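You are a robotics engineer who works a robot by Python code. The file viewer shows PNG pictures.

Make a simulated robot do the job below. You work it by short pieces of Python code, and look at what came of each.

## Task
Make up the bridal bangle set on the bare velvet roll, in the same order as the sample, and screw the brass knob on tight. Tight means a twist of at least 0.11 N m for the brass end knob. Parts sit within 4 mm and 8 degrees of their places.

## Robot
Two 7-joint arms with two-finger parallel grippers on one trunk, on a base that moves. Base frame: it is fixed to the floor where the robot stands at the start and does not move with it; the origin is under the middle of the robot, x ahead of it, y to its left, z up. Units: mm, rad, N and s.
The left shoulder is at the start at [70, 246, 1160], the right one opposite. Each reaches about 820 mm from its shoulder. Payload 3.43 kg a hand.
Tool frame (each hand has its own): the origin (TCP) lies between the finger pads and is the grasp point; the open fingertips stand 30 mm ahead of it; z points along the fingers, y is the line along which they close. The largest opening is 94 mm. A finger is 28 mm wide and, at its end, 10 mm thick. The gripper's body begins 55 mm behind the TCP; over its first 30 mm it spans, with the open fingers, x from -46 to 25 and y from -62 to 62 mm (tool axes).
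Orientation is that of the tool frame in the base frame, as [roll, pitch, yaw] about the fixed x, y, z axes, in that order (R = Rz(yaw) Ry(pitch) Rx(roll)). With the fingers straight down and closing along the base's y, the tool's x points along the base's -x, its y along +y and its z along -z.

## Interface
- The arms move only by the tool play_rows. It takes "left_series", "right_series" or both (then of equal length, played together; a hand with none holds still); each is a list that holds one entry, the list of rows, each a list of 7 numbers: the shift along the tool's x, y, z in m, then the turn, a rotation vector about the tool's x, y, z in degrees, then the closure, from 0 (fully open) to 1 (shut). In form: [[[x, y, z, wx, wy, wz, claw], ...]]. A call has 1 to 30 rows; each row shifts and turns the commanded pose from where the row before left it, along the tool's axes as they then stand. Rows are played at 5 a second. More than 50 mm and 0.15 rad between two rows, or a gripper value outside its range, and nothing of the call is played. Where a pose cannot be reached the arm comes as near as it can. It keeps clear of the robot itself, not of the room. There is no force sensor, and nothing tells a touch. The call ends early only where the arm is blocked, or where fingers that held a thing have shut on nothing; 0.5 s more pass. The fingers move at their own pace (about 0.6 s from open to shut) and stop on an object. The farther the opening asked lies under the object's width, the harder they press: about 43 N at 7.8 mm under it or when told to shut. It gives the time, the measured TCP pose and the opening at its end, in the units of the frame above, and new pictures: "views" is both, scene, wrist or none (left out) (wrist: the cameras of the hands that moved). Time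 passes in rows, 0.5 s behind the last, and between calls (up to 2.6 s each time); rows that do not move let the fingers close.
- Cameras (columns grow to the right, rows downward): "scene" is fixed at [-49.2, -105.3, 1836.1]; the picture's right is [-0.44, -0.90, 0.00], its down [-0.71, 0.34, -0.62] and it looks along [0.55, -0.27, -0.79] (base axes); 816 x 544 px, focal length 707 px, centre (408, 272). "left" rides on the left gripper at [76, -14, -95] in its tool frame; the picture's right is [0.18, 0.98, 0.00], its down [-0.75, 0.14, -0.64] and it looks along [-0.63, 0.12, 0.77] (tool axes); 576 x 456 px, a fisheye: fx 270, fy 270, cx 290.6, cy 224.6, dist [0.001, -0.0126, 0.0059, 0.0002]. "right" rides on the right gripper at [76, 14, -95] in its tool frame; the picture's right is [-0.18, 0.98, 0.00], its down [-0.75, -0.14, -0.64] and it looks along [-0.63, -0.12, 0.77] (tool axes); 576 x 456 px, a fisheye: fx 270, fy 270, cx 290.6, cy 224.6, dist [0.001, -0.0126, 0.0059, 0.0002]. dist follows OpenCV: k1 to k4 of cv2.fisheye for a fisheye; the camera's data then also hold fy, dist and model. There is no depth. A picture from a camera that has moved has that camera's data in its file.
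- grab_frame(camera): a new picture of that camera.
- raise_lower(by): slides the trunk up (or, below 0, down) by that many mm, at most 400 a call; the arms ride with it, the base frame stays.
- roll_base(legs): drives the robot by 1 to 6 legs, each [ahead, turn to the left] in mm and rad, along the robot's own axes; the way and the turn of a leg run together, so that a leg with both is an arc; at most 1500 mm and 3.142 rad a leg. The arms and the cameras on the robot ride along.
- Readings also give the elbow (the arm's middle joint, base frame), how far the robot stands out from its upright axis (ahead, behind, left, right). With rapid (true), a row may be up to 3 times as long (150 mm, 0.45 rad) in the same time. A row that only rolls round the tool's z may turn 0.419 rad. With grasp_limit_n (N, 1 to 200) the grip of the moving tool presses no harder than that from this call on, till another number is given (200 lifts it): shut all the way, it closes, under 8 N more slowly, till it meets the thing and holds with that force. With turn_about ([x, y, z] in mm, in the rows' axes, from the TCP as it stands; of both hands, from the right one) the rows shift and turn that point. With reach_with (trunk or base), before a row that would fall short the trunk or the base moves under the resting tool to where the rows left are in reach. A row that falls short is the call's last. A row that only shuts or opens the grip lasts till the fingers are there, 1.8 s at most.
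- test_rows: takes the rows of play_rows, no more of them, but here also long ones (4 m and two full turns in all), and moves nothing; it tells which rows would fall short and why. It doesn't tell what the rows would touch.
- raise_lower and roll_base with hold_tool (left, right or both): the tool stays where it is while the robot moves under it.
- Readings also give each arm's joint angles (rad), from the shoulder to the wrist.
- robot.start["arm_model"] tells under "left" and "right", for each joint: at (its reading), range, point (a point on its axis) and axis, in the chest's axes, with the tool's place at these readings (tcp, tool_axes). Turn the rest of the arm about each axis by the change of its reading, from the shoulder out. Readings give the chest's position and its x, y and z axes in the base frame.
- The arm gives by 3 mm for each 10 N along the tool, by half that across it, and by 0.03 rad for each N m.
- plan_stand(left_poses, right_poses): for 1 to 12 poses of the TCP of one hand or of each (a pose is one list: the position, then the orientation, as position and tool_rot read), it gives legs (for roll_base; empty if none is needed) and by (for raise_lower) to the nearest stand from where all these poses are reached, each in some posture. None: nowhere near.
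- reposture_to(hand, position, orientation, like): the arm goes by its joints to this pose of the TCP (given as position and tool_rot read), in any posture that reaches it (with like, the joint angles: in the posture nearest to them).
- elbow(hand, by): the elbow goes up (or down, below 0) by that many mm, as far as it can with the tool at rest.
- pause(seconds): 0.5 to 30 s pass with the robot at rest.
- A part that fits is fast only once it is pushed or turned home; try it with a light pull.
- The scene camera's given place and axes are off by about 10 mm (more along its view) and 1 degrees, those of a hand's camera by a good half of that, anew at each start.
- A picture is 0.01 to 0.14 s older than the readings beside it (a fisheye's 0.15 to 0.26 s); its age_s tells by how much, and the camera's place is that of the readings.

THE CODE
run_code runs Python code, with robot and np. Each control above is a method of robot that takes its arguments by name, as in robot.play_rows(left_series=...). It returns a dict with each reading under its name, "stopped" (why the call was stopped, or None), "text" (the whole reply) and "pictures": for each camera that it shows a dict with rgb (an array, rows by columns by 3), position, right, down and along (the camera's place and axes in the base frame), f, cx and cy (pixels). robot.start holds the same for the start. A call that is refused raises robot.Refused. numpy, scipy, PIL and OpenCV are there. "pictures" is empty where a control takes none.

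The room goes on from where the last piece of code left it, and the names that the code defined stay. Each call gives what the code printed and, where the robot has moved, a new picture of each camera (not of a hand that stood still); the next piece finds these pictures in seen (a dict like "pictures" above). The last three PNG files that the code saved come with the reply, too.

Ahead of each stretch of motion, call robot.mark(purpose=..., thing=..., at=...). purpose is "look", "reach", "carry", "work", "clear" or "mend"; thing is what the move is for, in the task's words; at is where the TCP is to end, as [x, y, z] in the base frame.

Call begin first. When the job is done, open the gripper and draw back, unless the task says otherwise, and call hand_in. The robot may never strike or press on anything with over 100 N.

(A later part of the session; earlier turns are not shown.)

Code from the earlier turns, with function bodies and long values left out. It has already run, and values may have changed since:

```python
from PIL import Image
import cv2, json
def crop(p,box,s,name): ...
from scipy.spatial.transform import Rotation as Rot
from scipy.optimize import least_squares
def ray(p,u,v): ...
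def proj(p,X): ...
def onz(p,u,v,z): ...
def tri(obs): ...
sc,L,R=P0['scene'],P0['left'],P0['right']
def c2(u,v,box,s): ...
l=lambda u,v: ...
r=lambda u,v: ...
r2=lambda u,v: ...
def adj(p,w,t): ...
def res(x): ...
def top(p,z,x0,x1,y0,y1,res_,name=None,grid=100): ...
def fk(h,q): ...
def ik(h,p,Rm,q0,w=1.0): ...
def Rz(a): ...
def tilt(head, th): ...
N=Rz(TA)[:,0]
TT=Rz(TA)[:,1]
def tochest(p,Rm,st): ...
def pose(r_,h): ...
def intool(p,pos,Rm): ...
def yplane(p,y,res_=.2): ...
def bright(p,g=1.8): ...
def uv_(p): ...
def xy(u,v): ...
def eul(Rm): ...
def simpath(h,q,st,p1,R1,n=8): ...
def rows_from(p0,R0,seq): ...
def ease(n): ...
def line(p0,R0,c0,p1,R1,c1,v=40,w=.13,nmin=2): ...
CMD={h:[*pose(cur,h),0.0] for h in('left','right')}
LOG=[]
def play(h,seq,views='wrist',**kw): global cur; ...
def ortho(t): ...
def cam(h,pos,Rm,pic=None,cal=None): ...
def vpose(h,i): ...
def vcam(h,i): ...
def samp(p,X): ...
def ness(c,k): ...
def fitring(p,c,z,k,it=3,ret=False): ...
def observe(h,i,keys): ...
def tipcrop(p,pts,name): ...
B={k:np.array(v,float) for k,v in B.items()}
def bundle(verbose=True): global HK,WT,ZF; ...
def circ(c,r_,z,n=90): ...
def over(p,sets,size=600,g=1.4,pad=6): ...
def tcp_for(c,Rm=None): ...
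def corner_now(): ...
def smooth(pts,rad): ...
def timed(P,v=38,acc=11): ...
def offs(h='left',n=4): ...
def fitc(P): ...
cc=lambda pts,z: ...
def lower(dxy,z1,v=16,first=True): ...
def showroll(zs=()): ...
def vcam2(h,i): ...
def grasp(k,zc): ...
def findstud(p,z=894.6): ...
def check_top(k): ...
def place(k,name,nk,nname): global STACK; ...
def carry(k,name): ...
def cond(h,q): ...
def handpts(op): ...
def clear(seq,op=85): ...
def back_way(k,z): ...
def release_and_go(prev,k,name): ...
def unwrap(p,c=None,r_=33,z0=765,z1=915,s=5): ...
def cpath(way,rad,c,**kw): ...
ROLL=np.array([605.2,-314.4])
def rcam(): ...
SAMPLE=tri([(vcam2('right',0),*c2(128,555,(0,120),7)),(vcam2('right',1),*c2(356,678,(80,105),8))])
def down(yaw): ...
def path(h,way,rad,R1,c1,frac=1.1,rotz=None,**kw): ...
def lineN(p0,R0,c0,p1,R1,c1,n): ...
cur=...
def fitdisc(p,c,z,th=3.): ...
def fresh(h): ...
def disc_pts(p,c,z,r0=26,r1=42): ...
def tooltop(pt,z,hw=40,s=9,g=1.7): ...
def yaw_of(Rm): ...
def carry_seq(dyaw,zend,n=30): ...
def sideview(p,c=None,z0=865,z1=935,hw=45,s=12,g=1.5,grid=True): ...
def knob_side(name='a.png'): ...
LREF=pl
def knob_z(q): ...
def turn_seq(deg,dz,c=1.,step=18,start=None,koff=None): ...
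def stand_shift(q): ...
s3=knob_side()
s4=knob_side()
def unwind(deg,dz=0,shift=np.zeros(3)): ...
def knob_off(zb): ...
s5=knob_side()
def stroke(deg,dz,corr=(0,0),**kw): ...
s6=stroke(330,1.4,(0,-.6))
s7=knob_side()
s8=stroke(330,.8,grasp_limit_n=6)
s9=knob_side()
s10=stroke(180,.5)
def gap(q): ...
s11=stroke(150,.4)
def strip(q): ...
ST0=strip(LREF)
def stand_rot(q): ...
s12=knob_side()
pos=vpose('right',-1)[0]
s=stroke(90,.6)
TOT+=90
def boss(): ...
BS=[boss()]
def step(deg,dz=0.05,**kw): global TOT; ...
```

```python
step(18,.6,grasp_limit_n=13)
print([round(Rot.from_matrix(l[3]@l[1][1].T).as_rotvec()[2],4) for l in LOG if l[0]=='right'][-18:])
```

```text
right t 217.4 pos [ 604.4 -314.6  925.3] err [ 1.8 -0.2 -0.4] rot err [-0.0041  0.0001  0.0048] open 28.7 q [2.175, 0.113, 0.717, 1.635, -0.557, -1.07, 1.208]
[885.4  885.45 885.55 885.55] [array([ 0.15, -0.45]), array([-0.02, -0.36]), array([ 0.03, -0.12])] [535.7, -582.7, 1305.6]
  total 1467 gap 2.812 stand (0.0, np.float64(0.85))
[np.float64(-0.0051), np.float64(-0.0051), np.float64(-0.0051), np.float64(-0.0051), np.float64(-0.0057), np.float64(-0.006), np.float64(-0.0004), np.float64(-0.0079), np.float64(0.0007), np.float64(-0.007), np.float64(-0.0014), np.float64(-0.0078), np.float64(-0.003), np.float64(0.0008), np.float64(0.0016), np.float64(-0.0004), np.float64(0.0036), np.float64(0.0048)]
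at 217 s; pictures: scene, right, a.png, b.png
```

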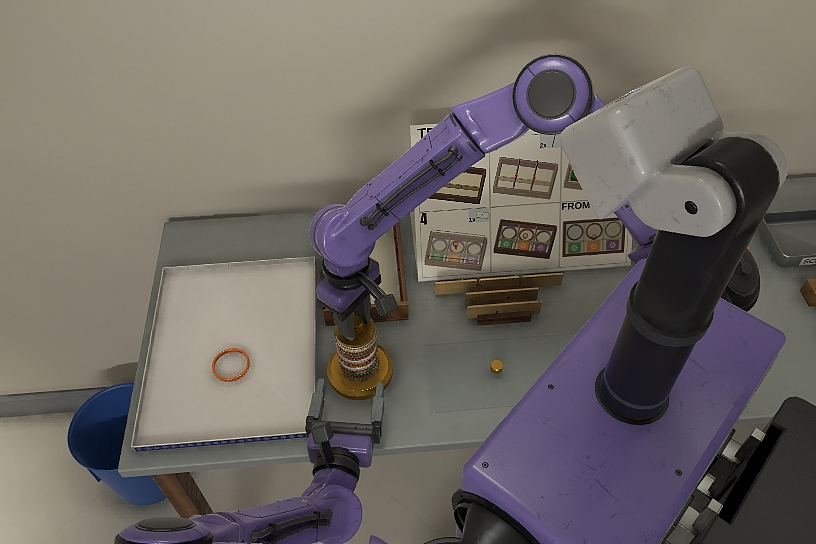

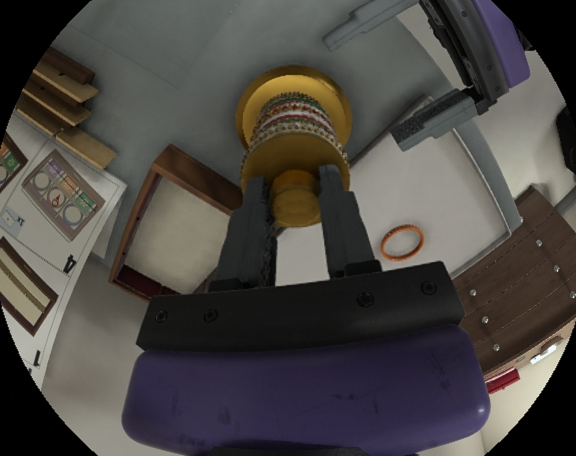

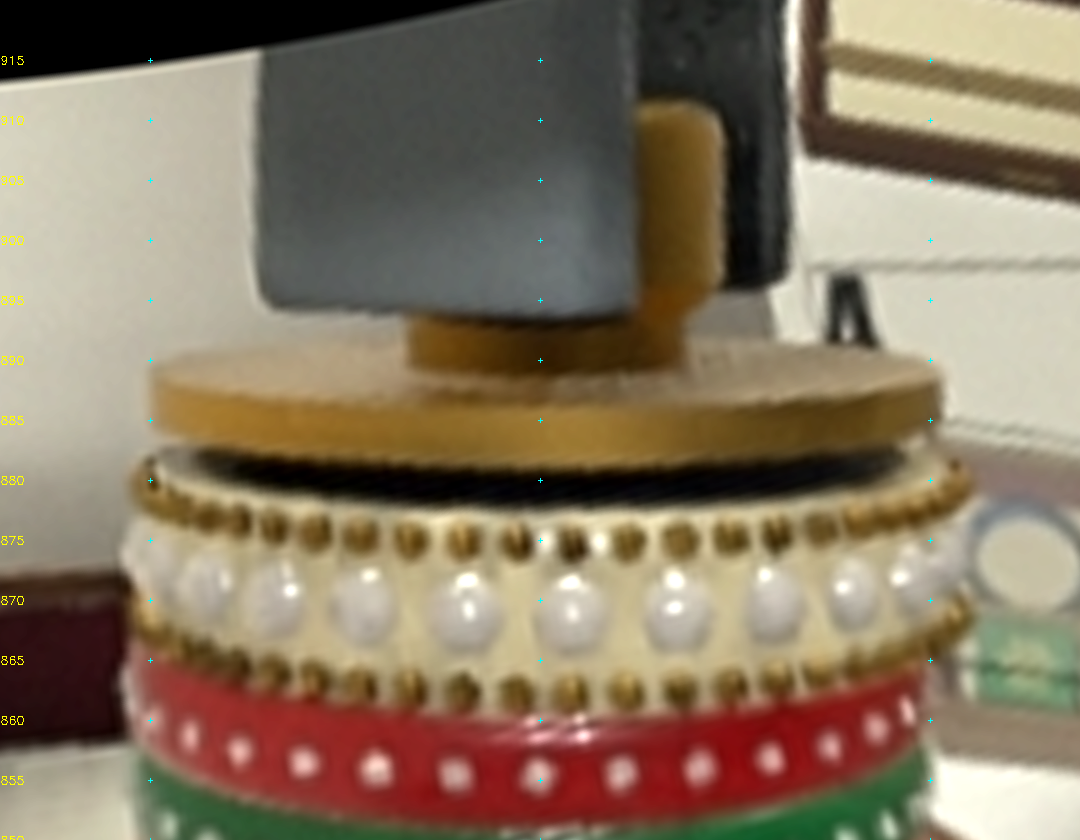

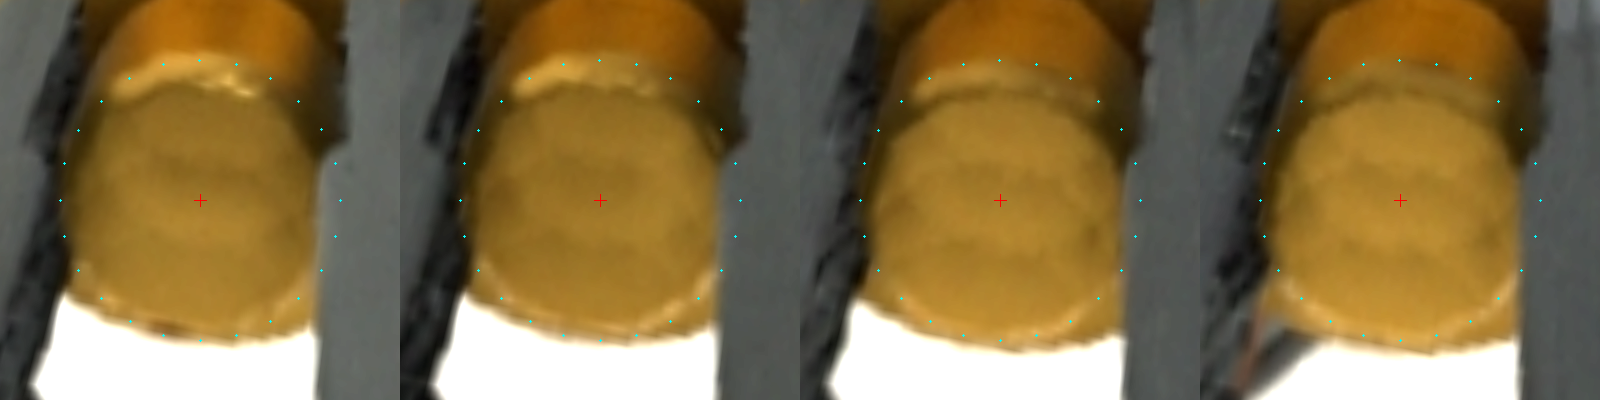

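```python
step(14,.2,grasp_limit_n=18)
LOADED=[fresh('right') for _ in range(3)];qL=cur['right_joint angles'];rotL=pose(cur,'right')[1]
```

```text
right t 218.4 pos [ 604.6 -314.8  925.4] err [ 2.  -0.4 -0.1] rot err [ 0.0018 -0.0006  0.0081] open 29.3 q [2.215, 0.072, 0.665, 1.642, -0.49, -1.016, 1.388]
[885.7 885.6 885.6 880. ] [array([ 0.46, -0.5 ]), array([ 0.18, -0.35]), array([ 0.09, -0.19])] [525.8, -575.7, 1315.4]
  total 1481 gap 2.798 stand (0.5, np.float64(0.78))
at 218 s; pictures: scene, right, a.png, b.png
```

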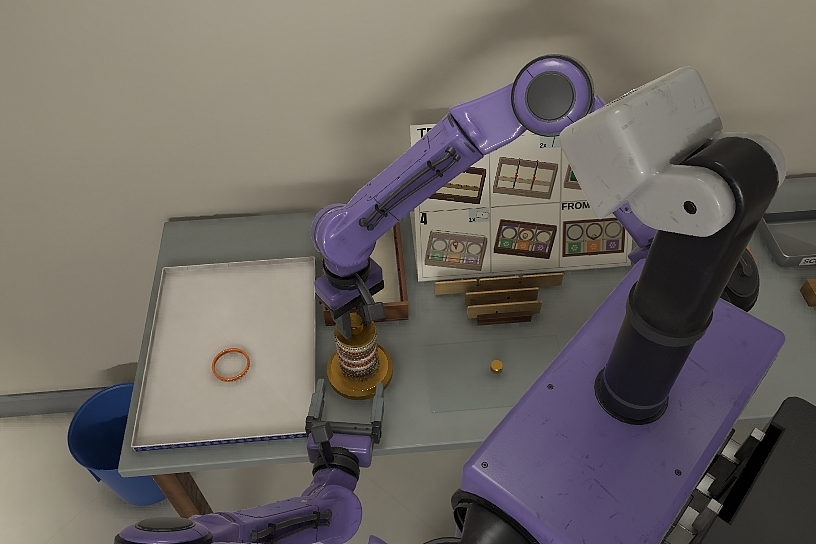

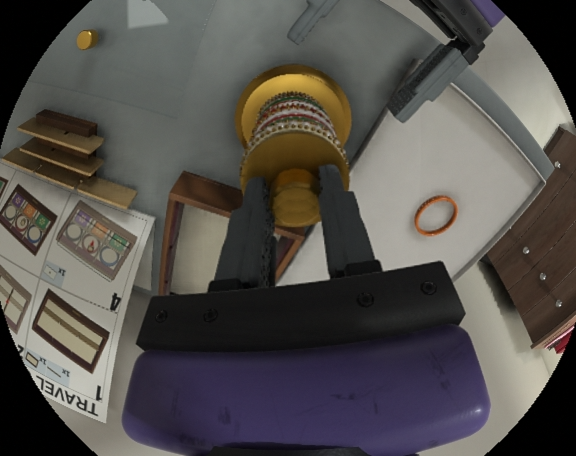

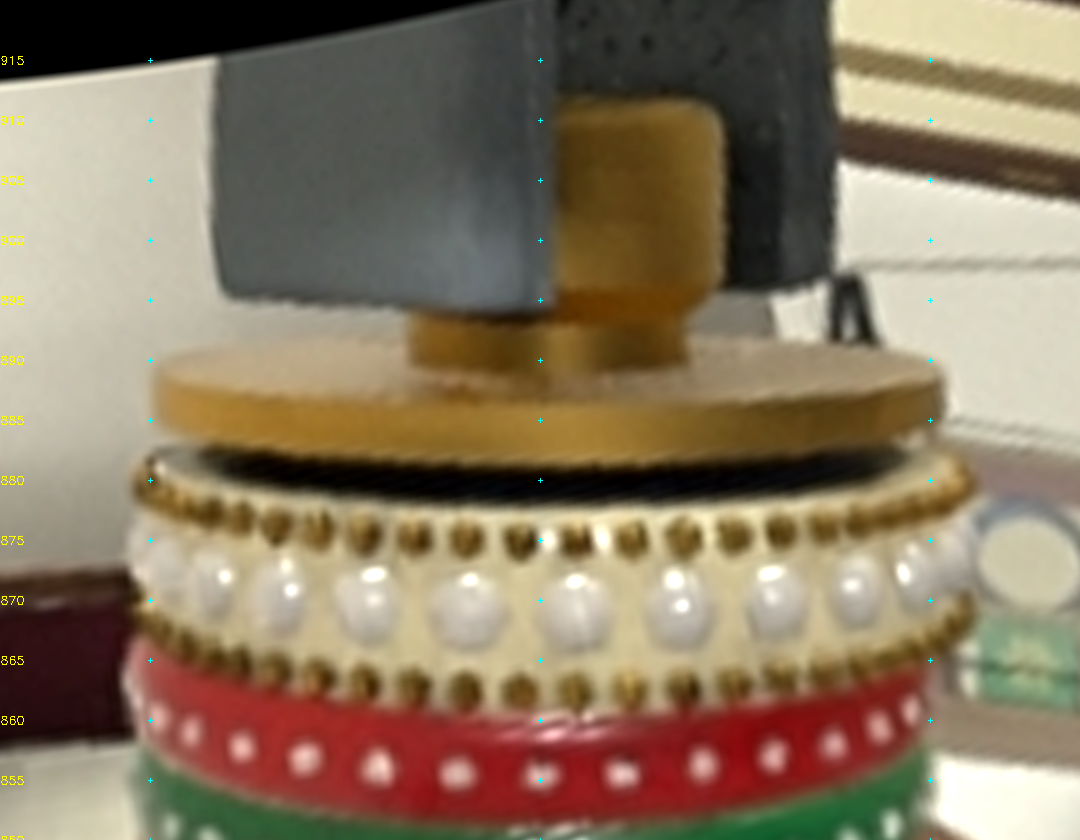

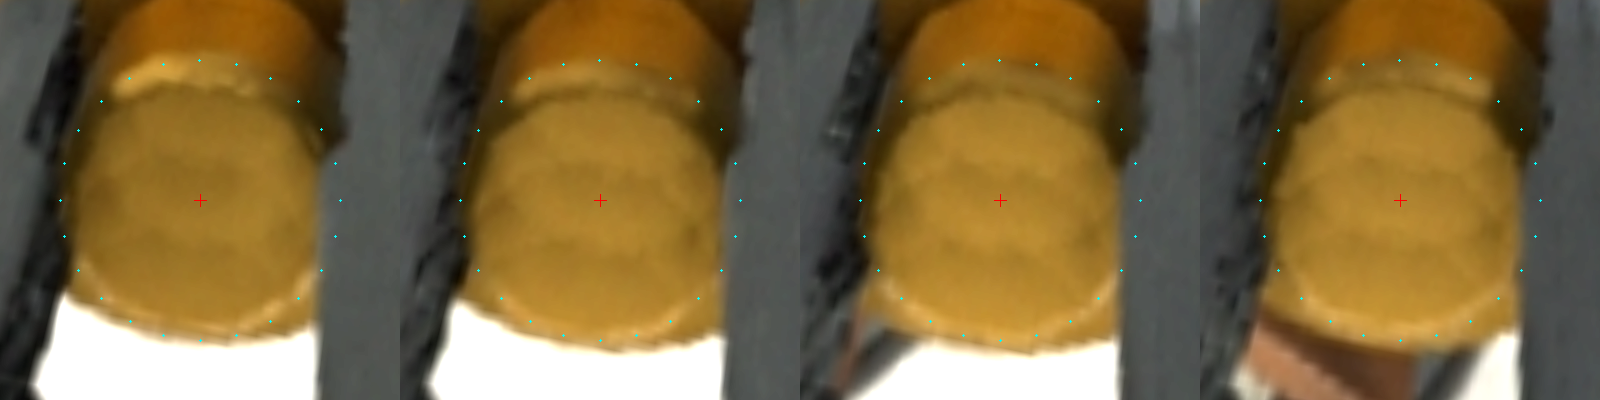

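```python
robot.mark(purpose='clear',thing='brass end knob',at=[*ROLL.round().tolist(),1010])
p0,R0,_=CMD['right'];play('right',[(p0,R0,1-52/94.2)])
FREE=[fresh('right') for _ in range(3)]
g=lambda ps:cv2.cvtColor(np.mean([p['rgb'] for p in ps],0).astype(np.uint8),cv2.COLOR_RGB2GRAY)
a,b=g(LOADED),g(FREE);m=np.zeros(a.shape,np.uint8);m[20:410,15:118]=255;m[20:280,15:185]=255;m[150:270,400:545]=255
k=cv2.goodFeaturesToTrack(a,300,.02,5,mask=m);k2,ok,_=cv2.calcOpticalFlowPyrLK(a,b,k,None,winSize=(15,15));k=k[ok[:,0]>0,0];k2=k2[ok[:,0]>0,0]
pA=LOADED[0]
def hit(u,v):
    X=onz(pA,u,v,765)
    if X@N>868 and X@TT<-190:
        o,d=ray(pA,u,v);n=N*263-np.array([0,0,142.]);X=o+d*((N*866+[0,0,760]-o)@n)/(d@n)
    return X
X=np.array([hit(*u) for u in k])
f=least_squares(lambda x:(proj(adj(pA,x[:3],x[3:]),X)-k2).ravel(),np.zeros(6),loss='cauchy',f_scale=.2,x_scale=[.001]*3+[1]*3)
print(len(k),'rot',f.x[:3].round(4),'shift',f.x[3:].round(2),'res',np.median(abs(f.fun)).round(3),'twist N m',round(-f.x[2]/.03,2))
print('readings',Rot.from_matrix(pose(cur,'right')[1]@rotL.T).as_rotvec().round(4),np.array(cur['right_joint angles'])-qL)
s=knob_side();print(gap(s),stand_rot(s))
```

```text
right t 218.9 pos [ 603.6 -313.7  927.1] err [1.  0.7 1.6] rot err [ 0.0018 -0.0006 -0.0029] open 51.7 q [2.217, 0.07, 0.663, 1.642, -0.485, -1.016, 1.393]
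172 rot [ 0.0002 -0.0001 -0.0188] shift [-0.37  1.72 -0.07] res 0.076 twist N m 0.63
readings [ 0.    -0.    -0.011] [ 0.002 -0.002 -0.002  0.     0.005  0.     0.005]
2.82 (0.25, np.float64(0.82))
at 219 s; pictures: scene, right, a.png
```

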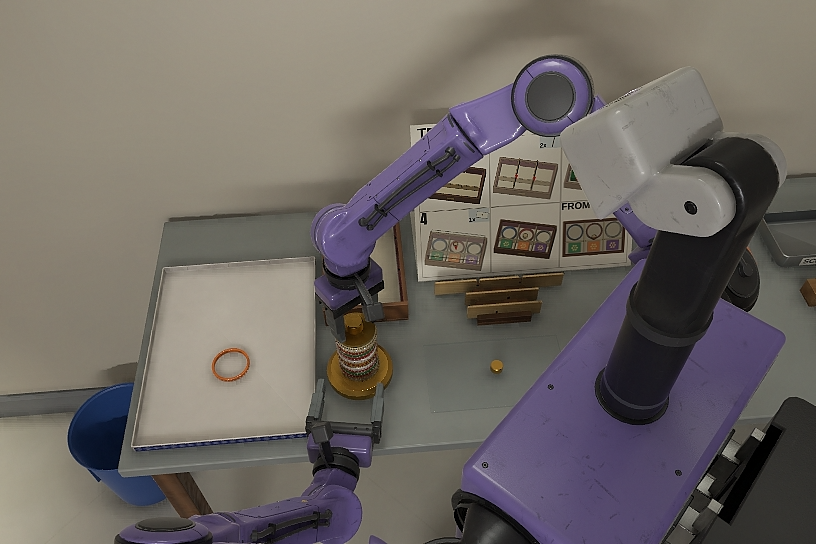

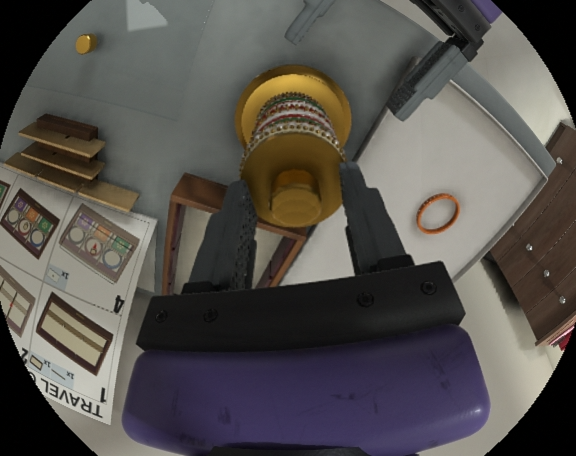

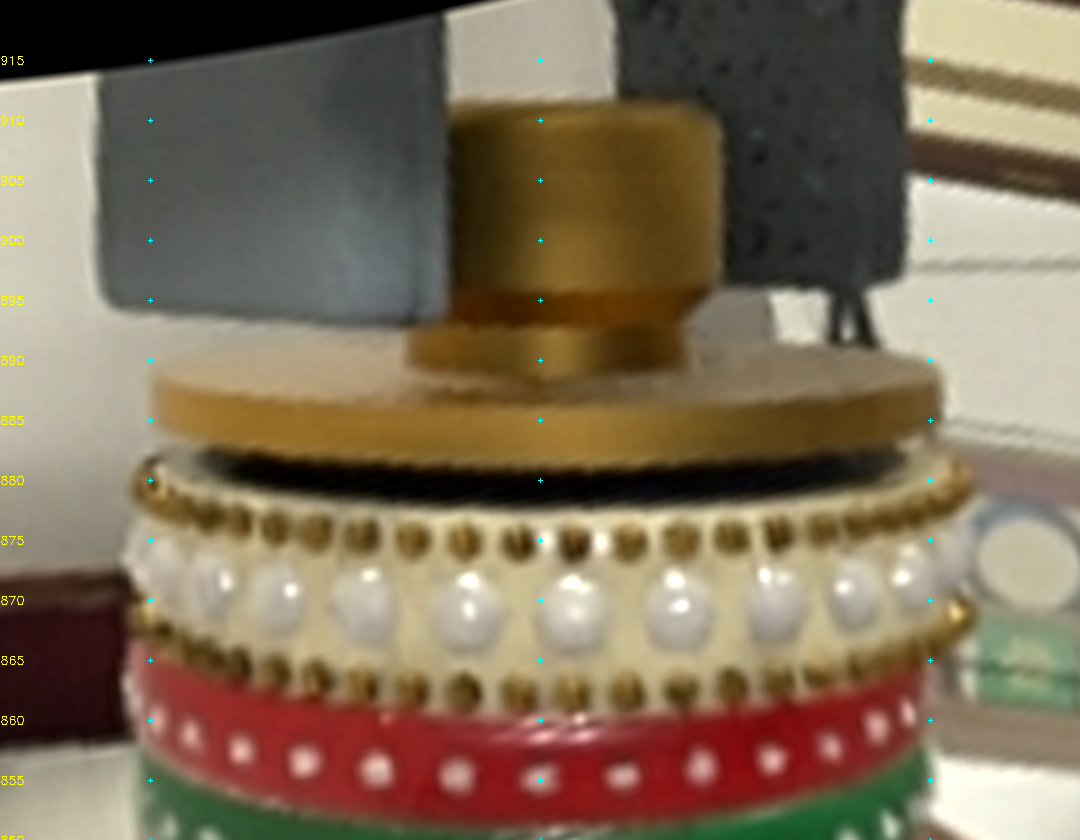

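```python
p0,R0,c0=CMD['right'];endR=p0+[0,0,110]-TT*90+N*30
sqR=path('right',[p0+[0,0,75],endR],[35],R0,0.,v=25,acc=8)
pl0,Rl0,cl0=CMD['left'];sqL=lineN(pl0,Rl0,cl0,pl0-N*35+TT*25+[0,0,45],Rl0,0.,len(sqR))
rl,rr=[rows_from(pl0,Rl0,sqL)],[rows_from(p0,R0,sqR)]
t=robot.test_rows(left_series=rl,right_series=rr)['text'];print(t);assert 'every row' in t
robot.mark(purpose='clear',thing='bridal bangle set',at=endR.round().tolist())
cur=robot.play_rows(left_series=rl,right_series=rr,views='both');print(cur['text'])
crop(cur['pictures']['left'],(230,60,430,290),4.5,'a.png')
Image.fromarray(np.vstack([sc['rgb'][100:470],cur['pictures']['scene']['rgb'][100:470]])).save('b.png')
pf=cam('left',*pose(cur,'left'),cur['pictures']['left']);print(proj(pf,[*SAMPLE[0][:2],770]))
pf=cam('right',*pose(cur,'right'),cur['pictures']['right']);print(proj(pf,[*SAMPLE[0][:2],770]),fitring(pf,B['O'],766.6,'O'),B['O'])
```

```text
every row is in reach
time: 221.6
left_position: [496.0, -226.2, 876.1]
left_tool_rot: [-3.111, -1.483, -0.57]
left_opening: 94.2
left_joint angles: [1.677, 0.775, 0.501, 2.107, -1.649, 1.091, 2.353]
left_elbow: [228.5, 48.8, 1155.2]
right_position: [599.6, -409.0, 1035.3]
right_tool_rot: [-3.141, 0.001, -2.915]
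right_opening: 94.2
right_joint angles: [2.564, 0.396, 0.644, 1.939, -0.41, -1.225, 1.382]
right_elbow: [491.8, -688.9, 1375.2]
left joints allow a turn about the tool's z of: [5.411, -0.524]
right joints allow a turn about the tool's z of: [2.443, -5.585]
trunk travel left (down, up): [-739.0, 101.0]
robot x, y, heading: [140.0, -470.1, 0.407]
stands out: [507.0, 272.0, 518.0, 415.0]
chest position: [136.7, -469.8, 1158.6]
chest axes: [[0.919, 0.3943, -0.0003], [-0.3943, 0.919, 0.0], [0.0002, 0.0001, 1.0]]
[[550.0792954  236.63811001]]
[[40.99961103 -8.61258825]] (array([ 715.30226046, -111.62689483]), np.float64(30.804307231343795), np.float64(1.0), np.float64(0.11720523385179504)) [ 715.2158351  -111.58378803]
at 222 s; pictures: scene, right, left, a.png, b.png
```

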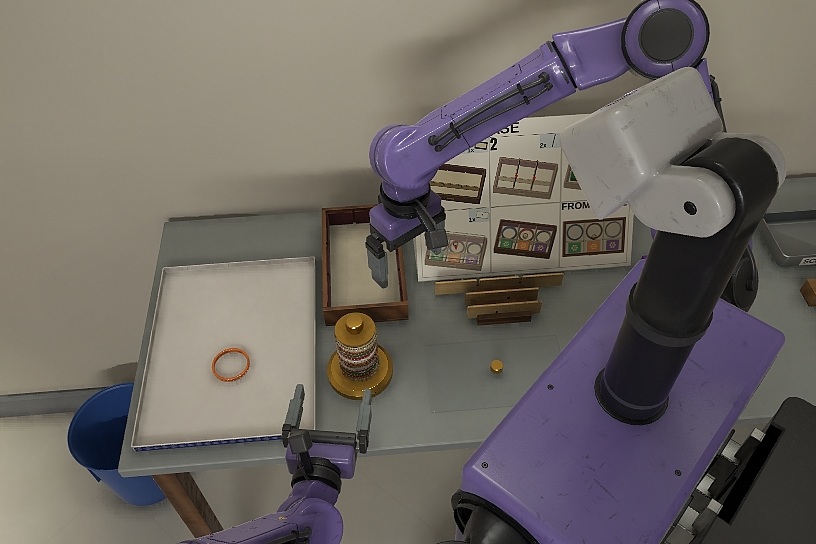

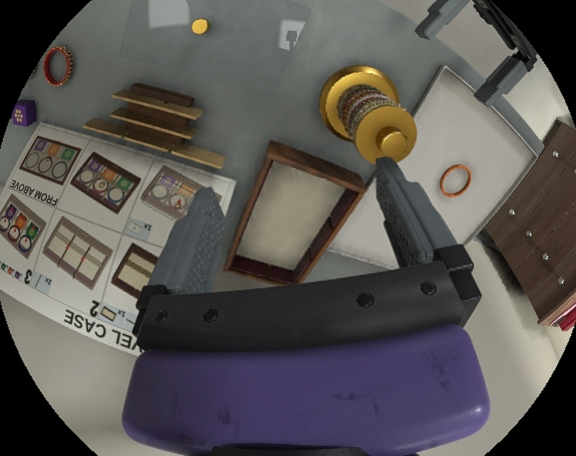

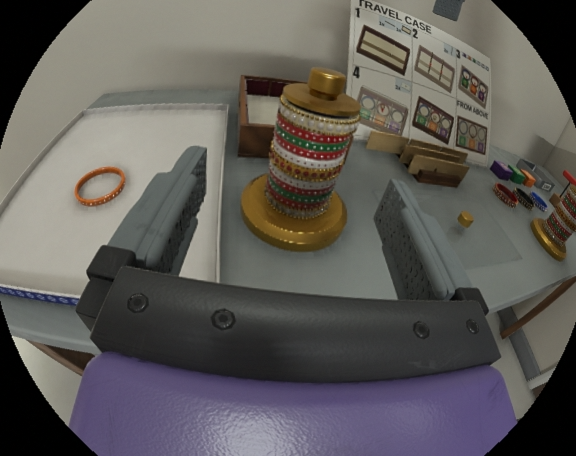

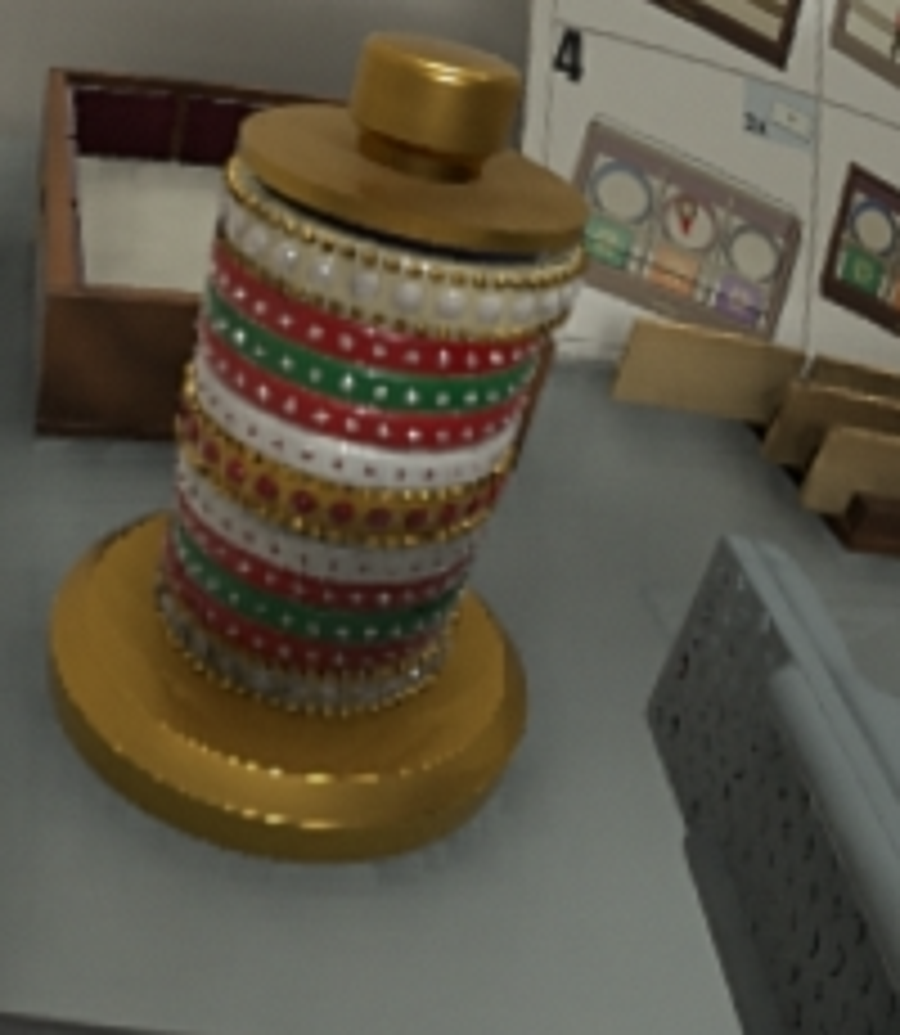

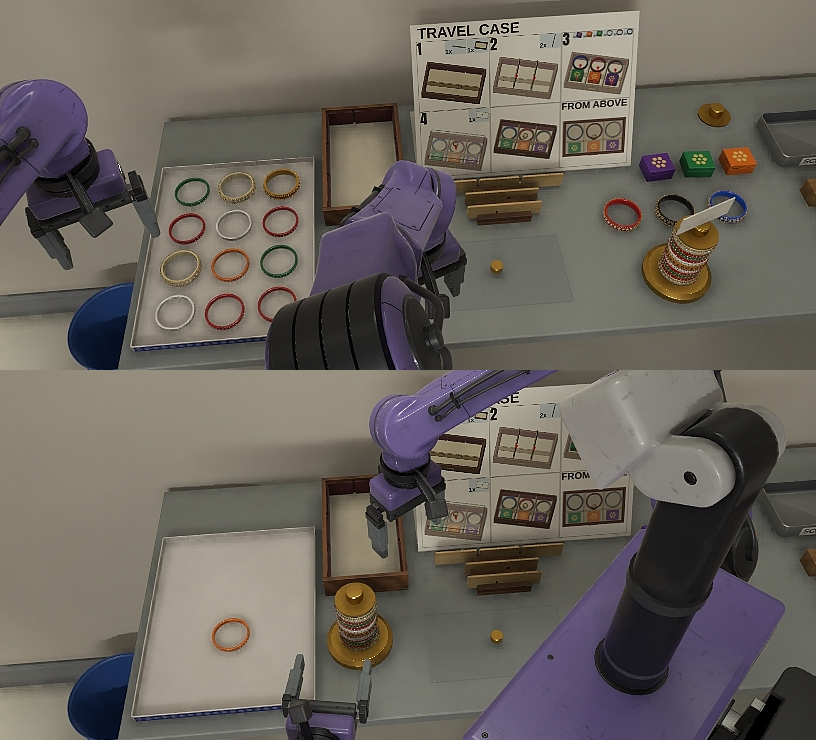

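Request:
hand_in()

```text
Handed in.
```

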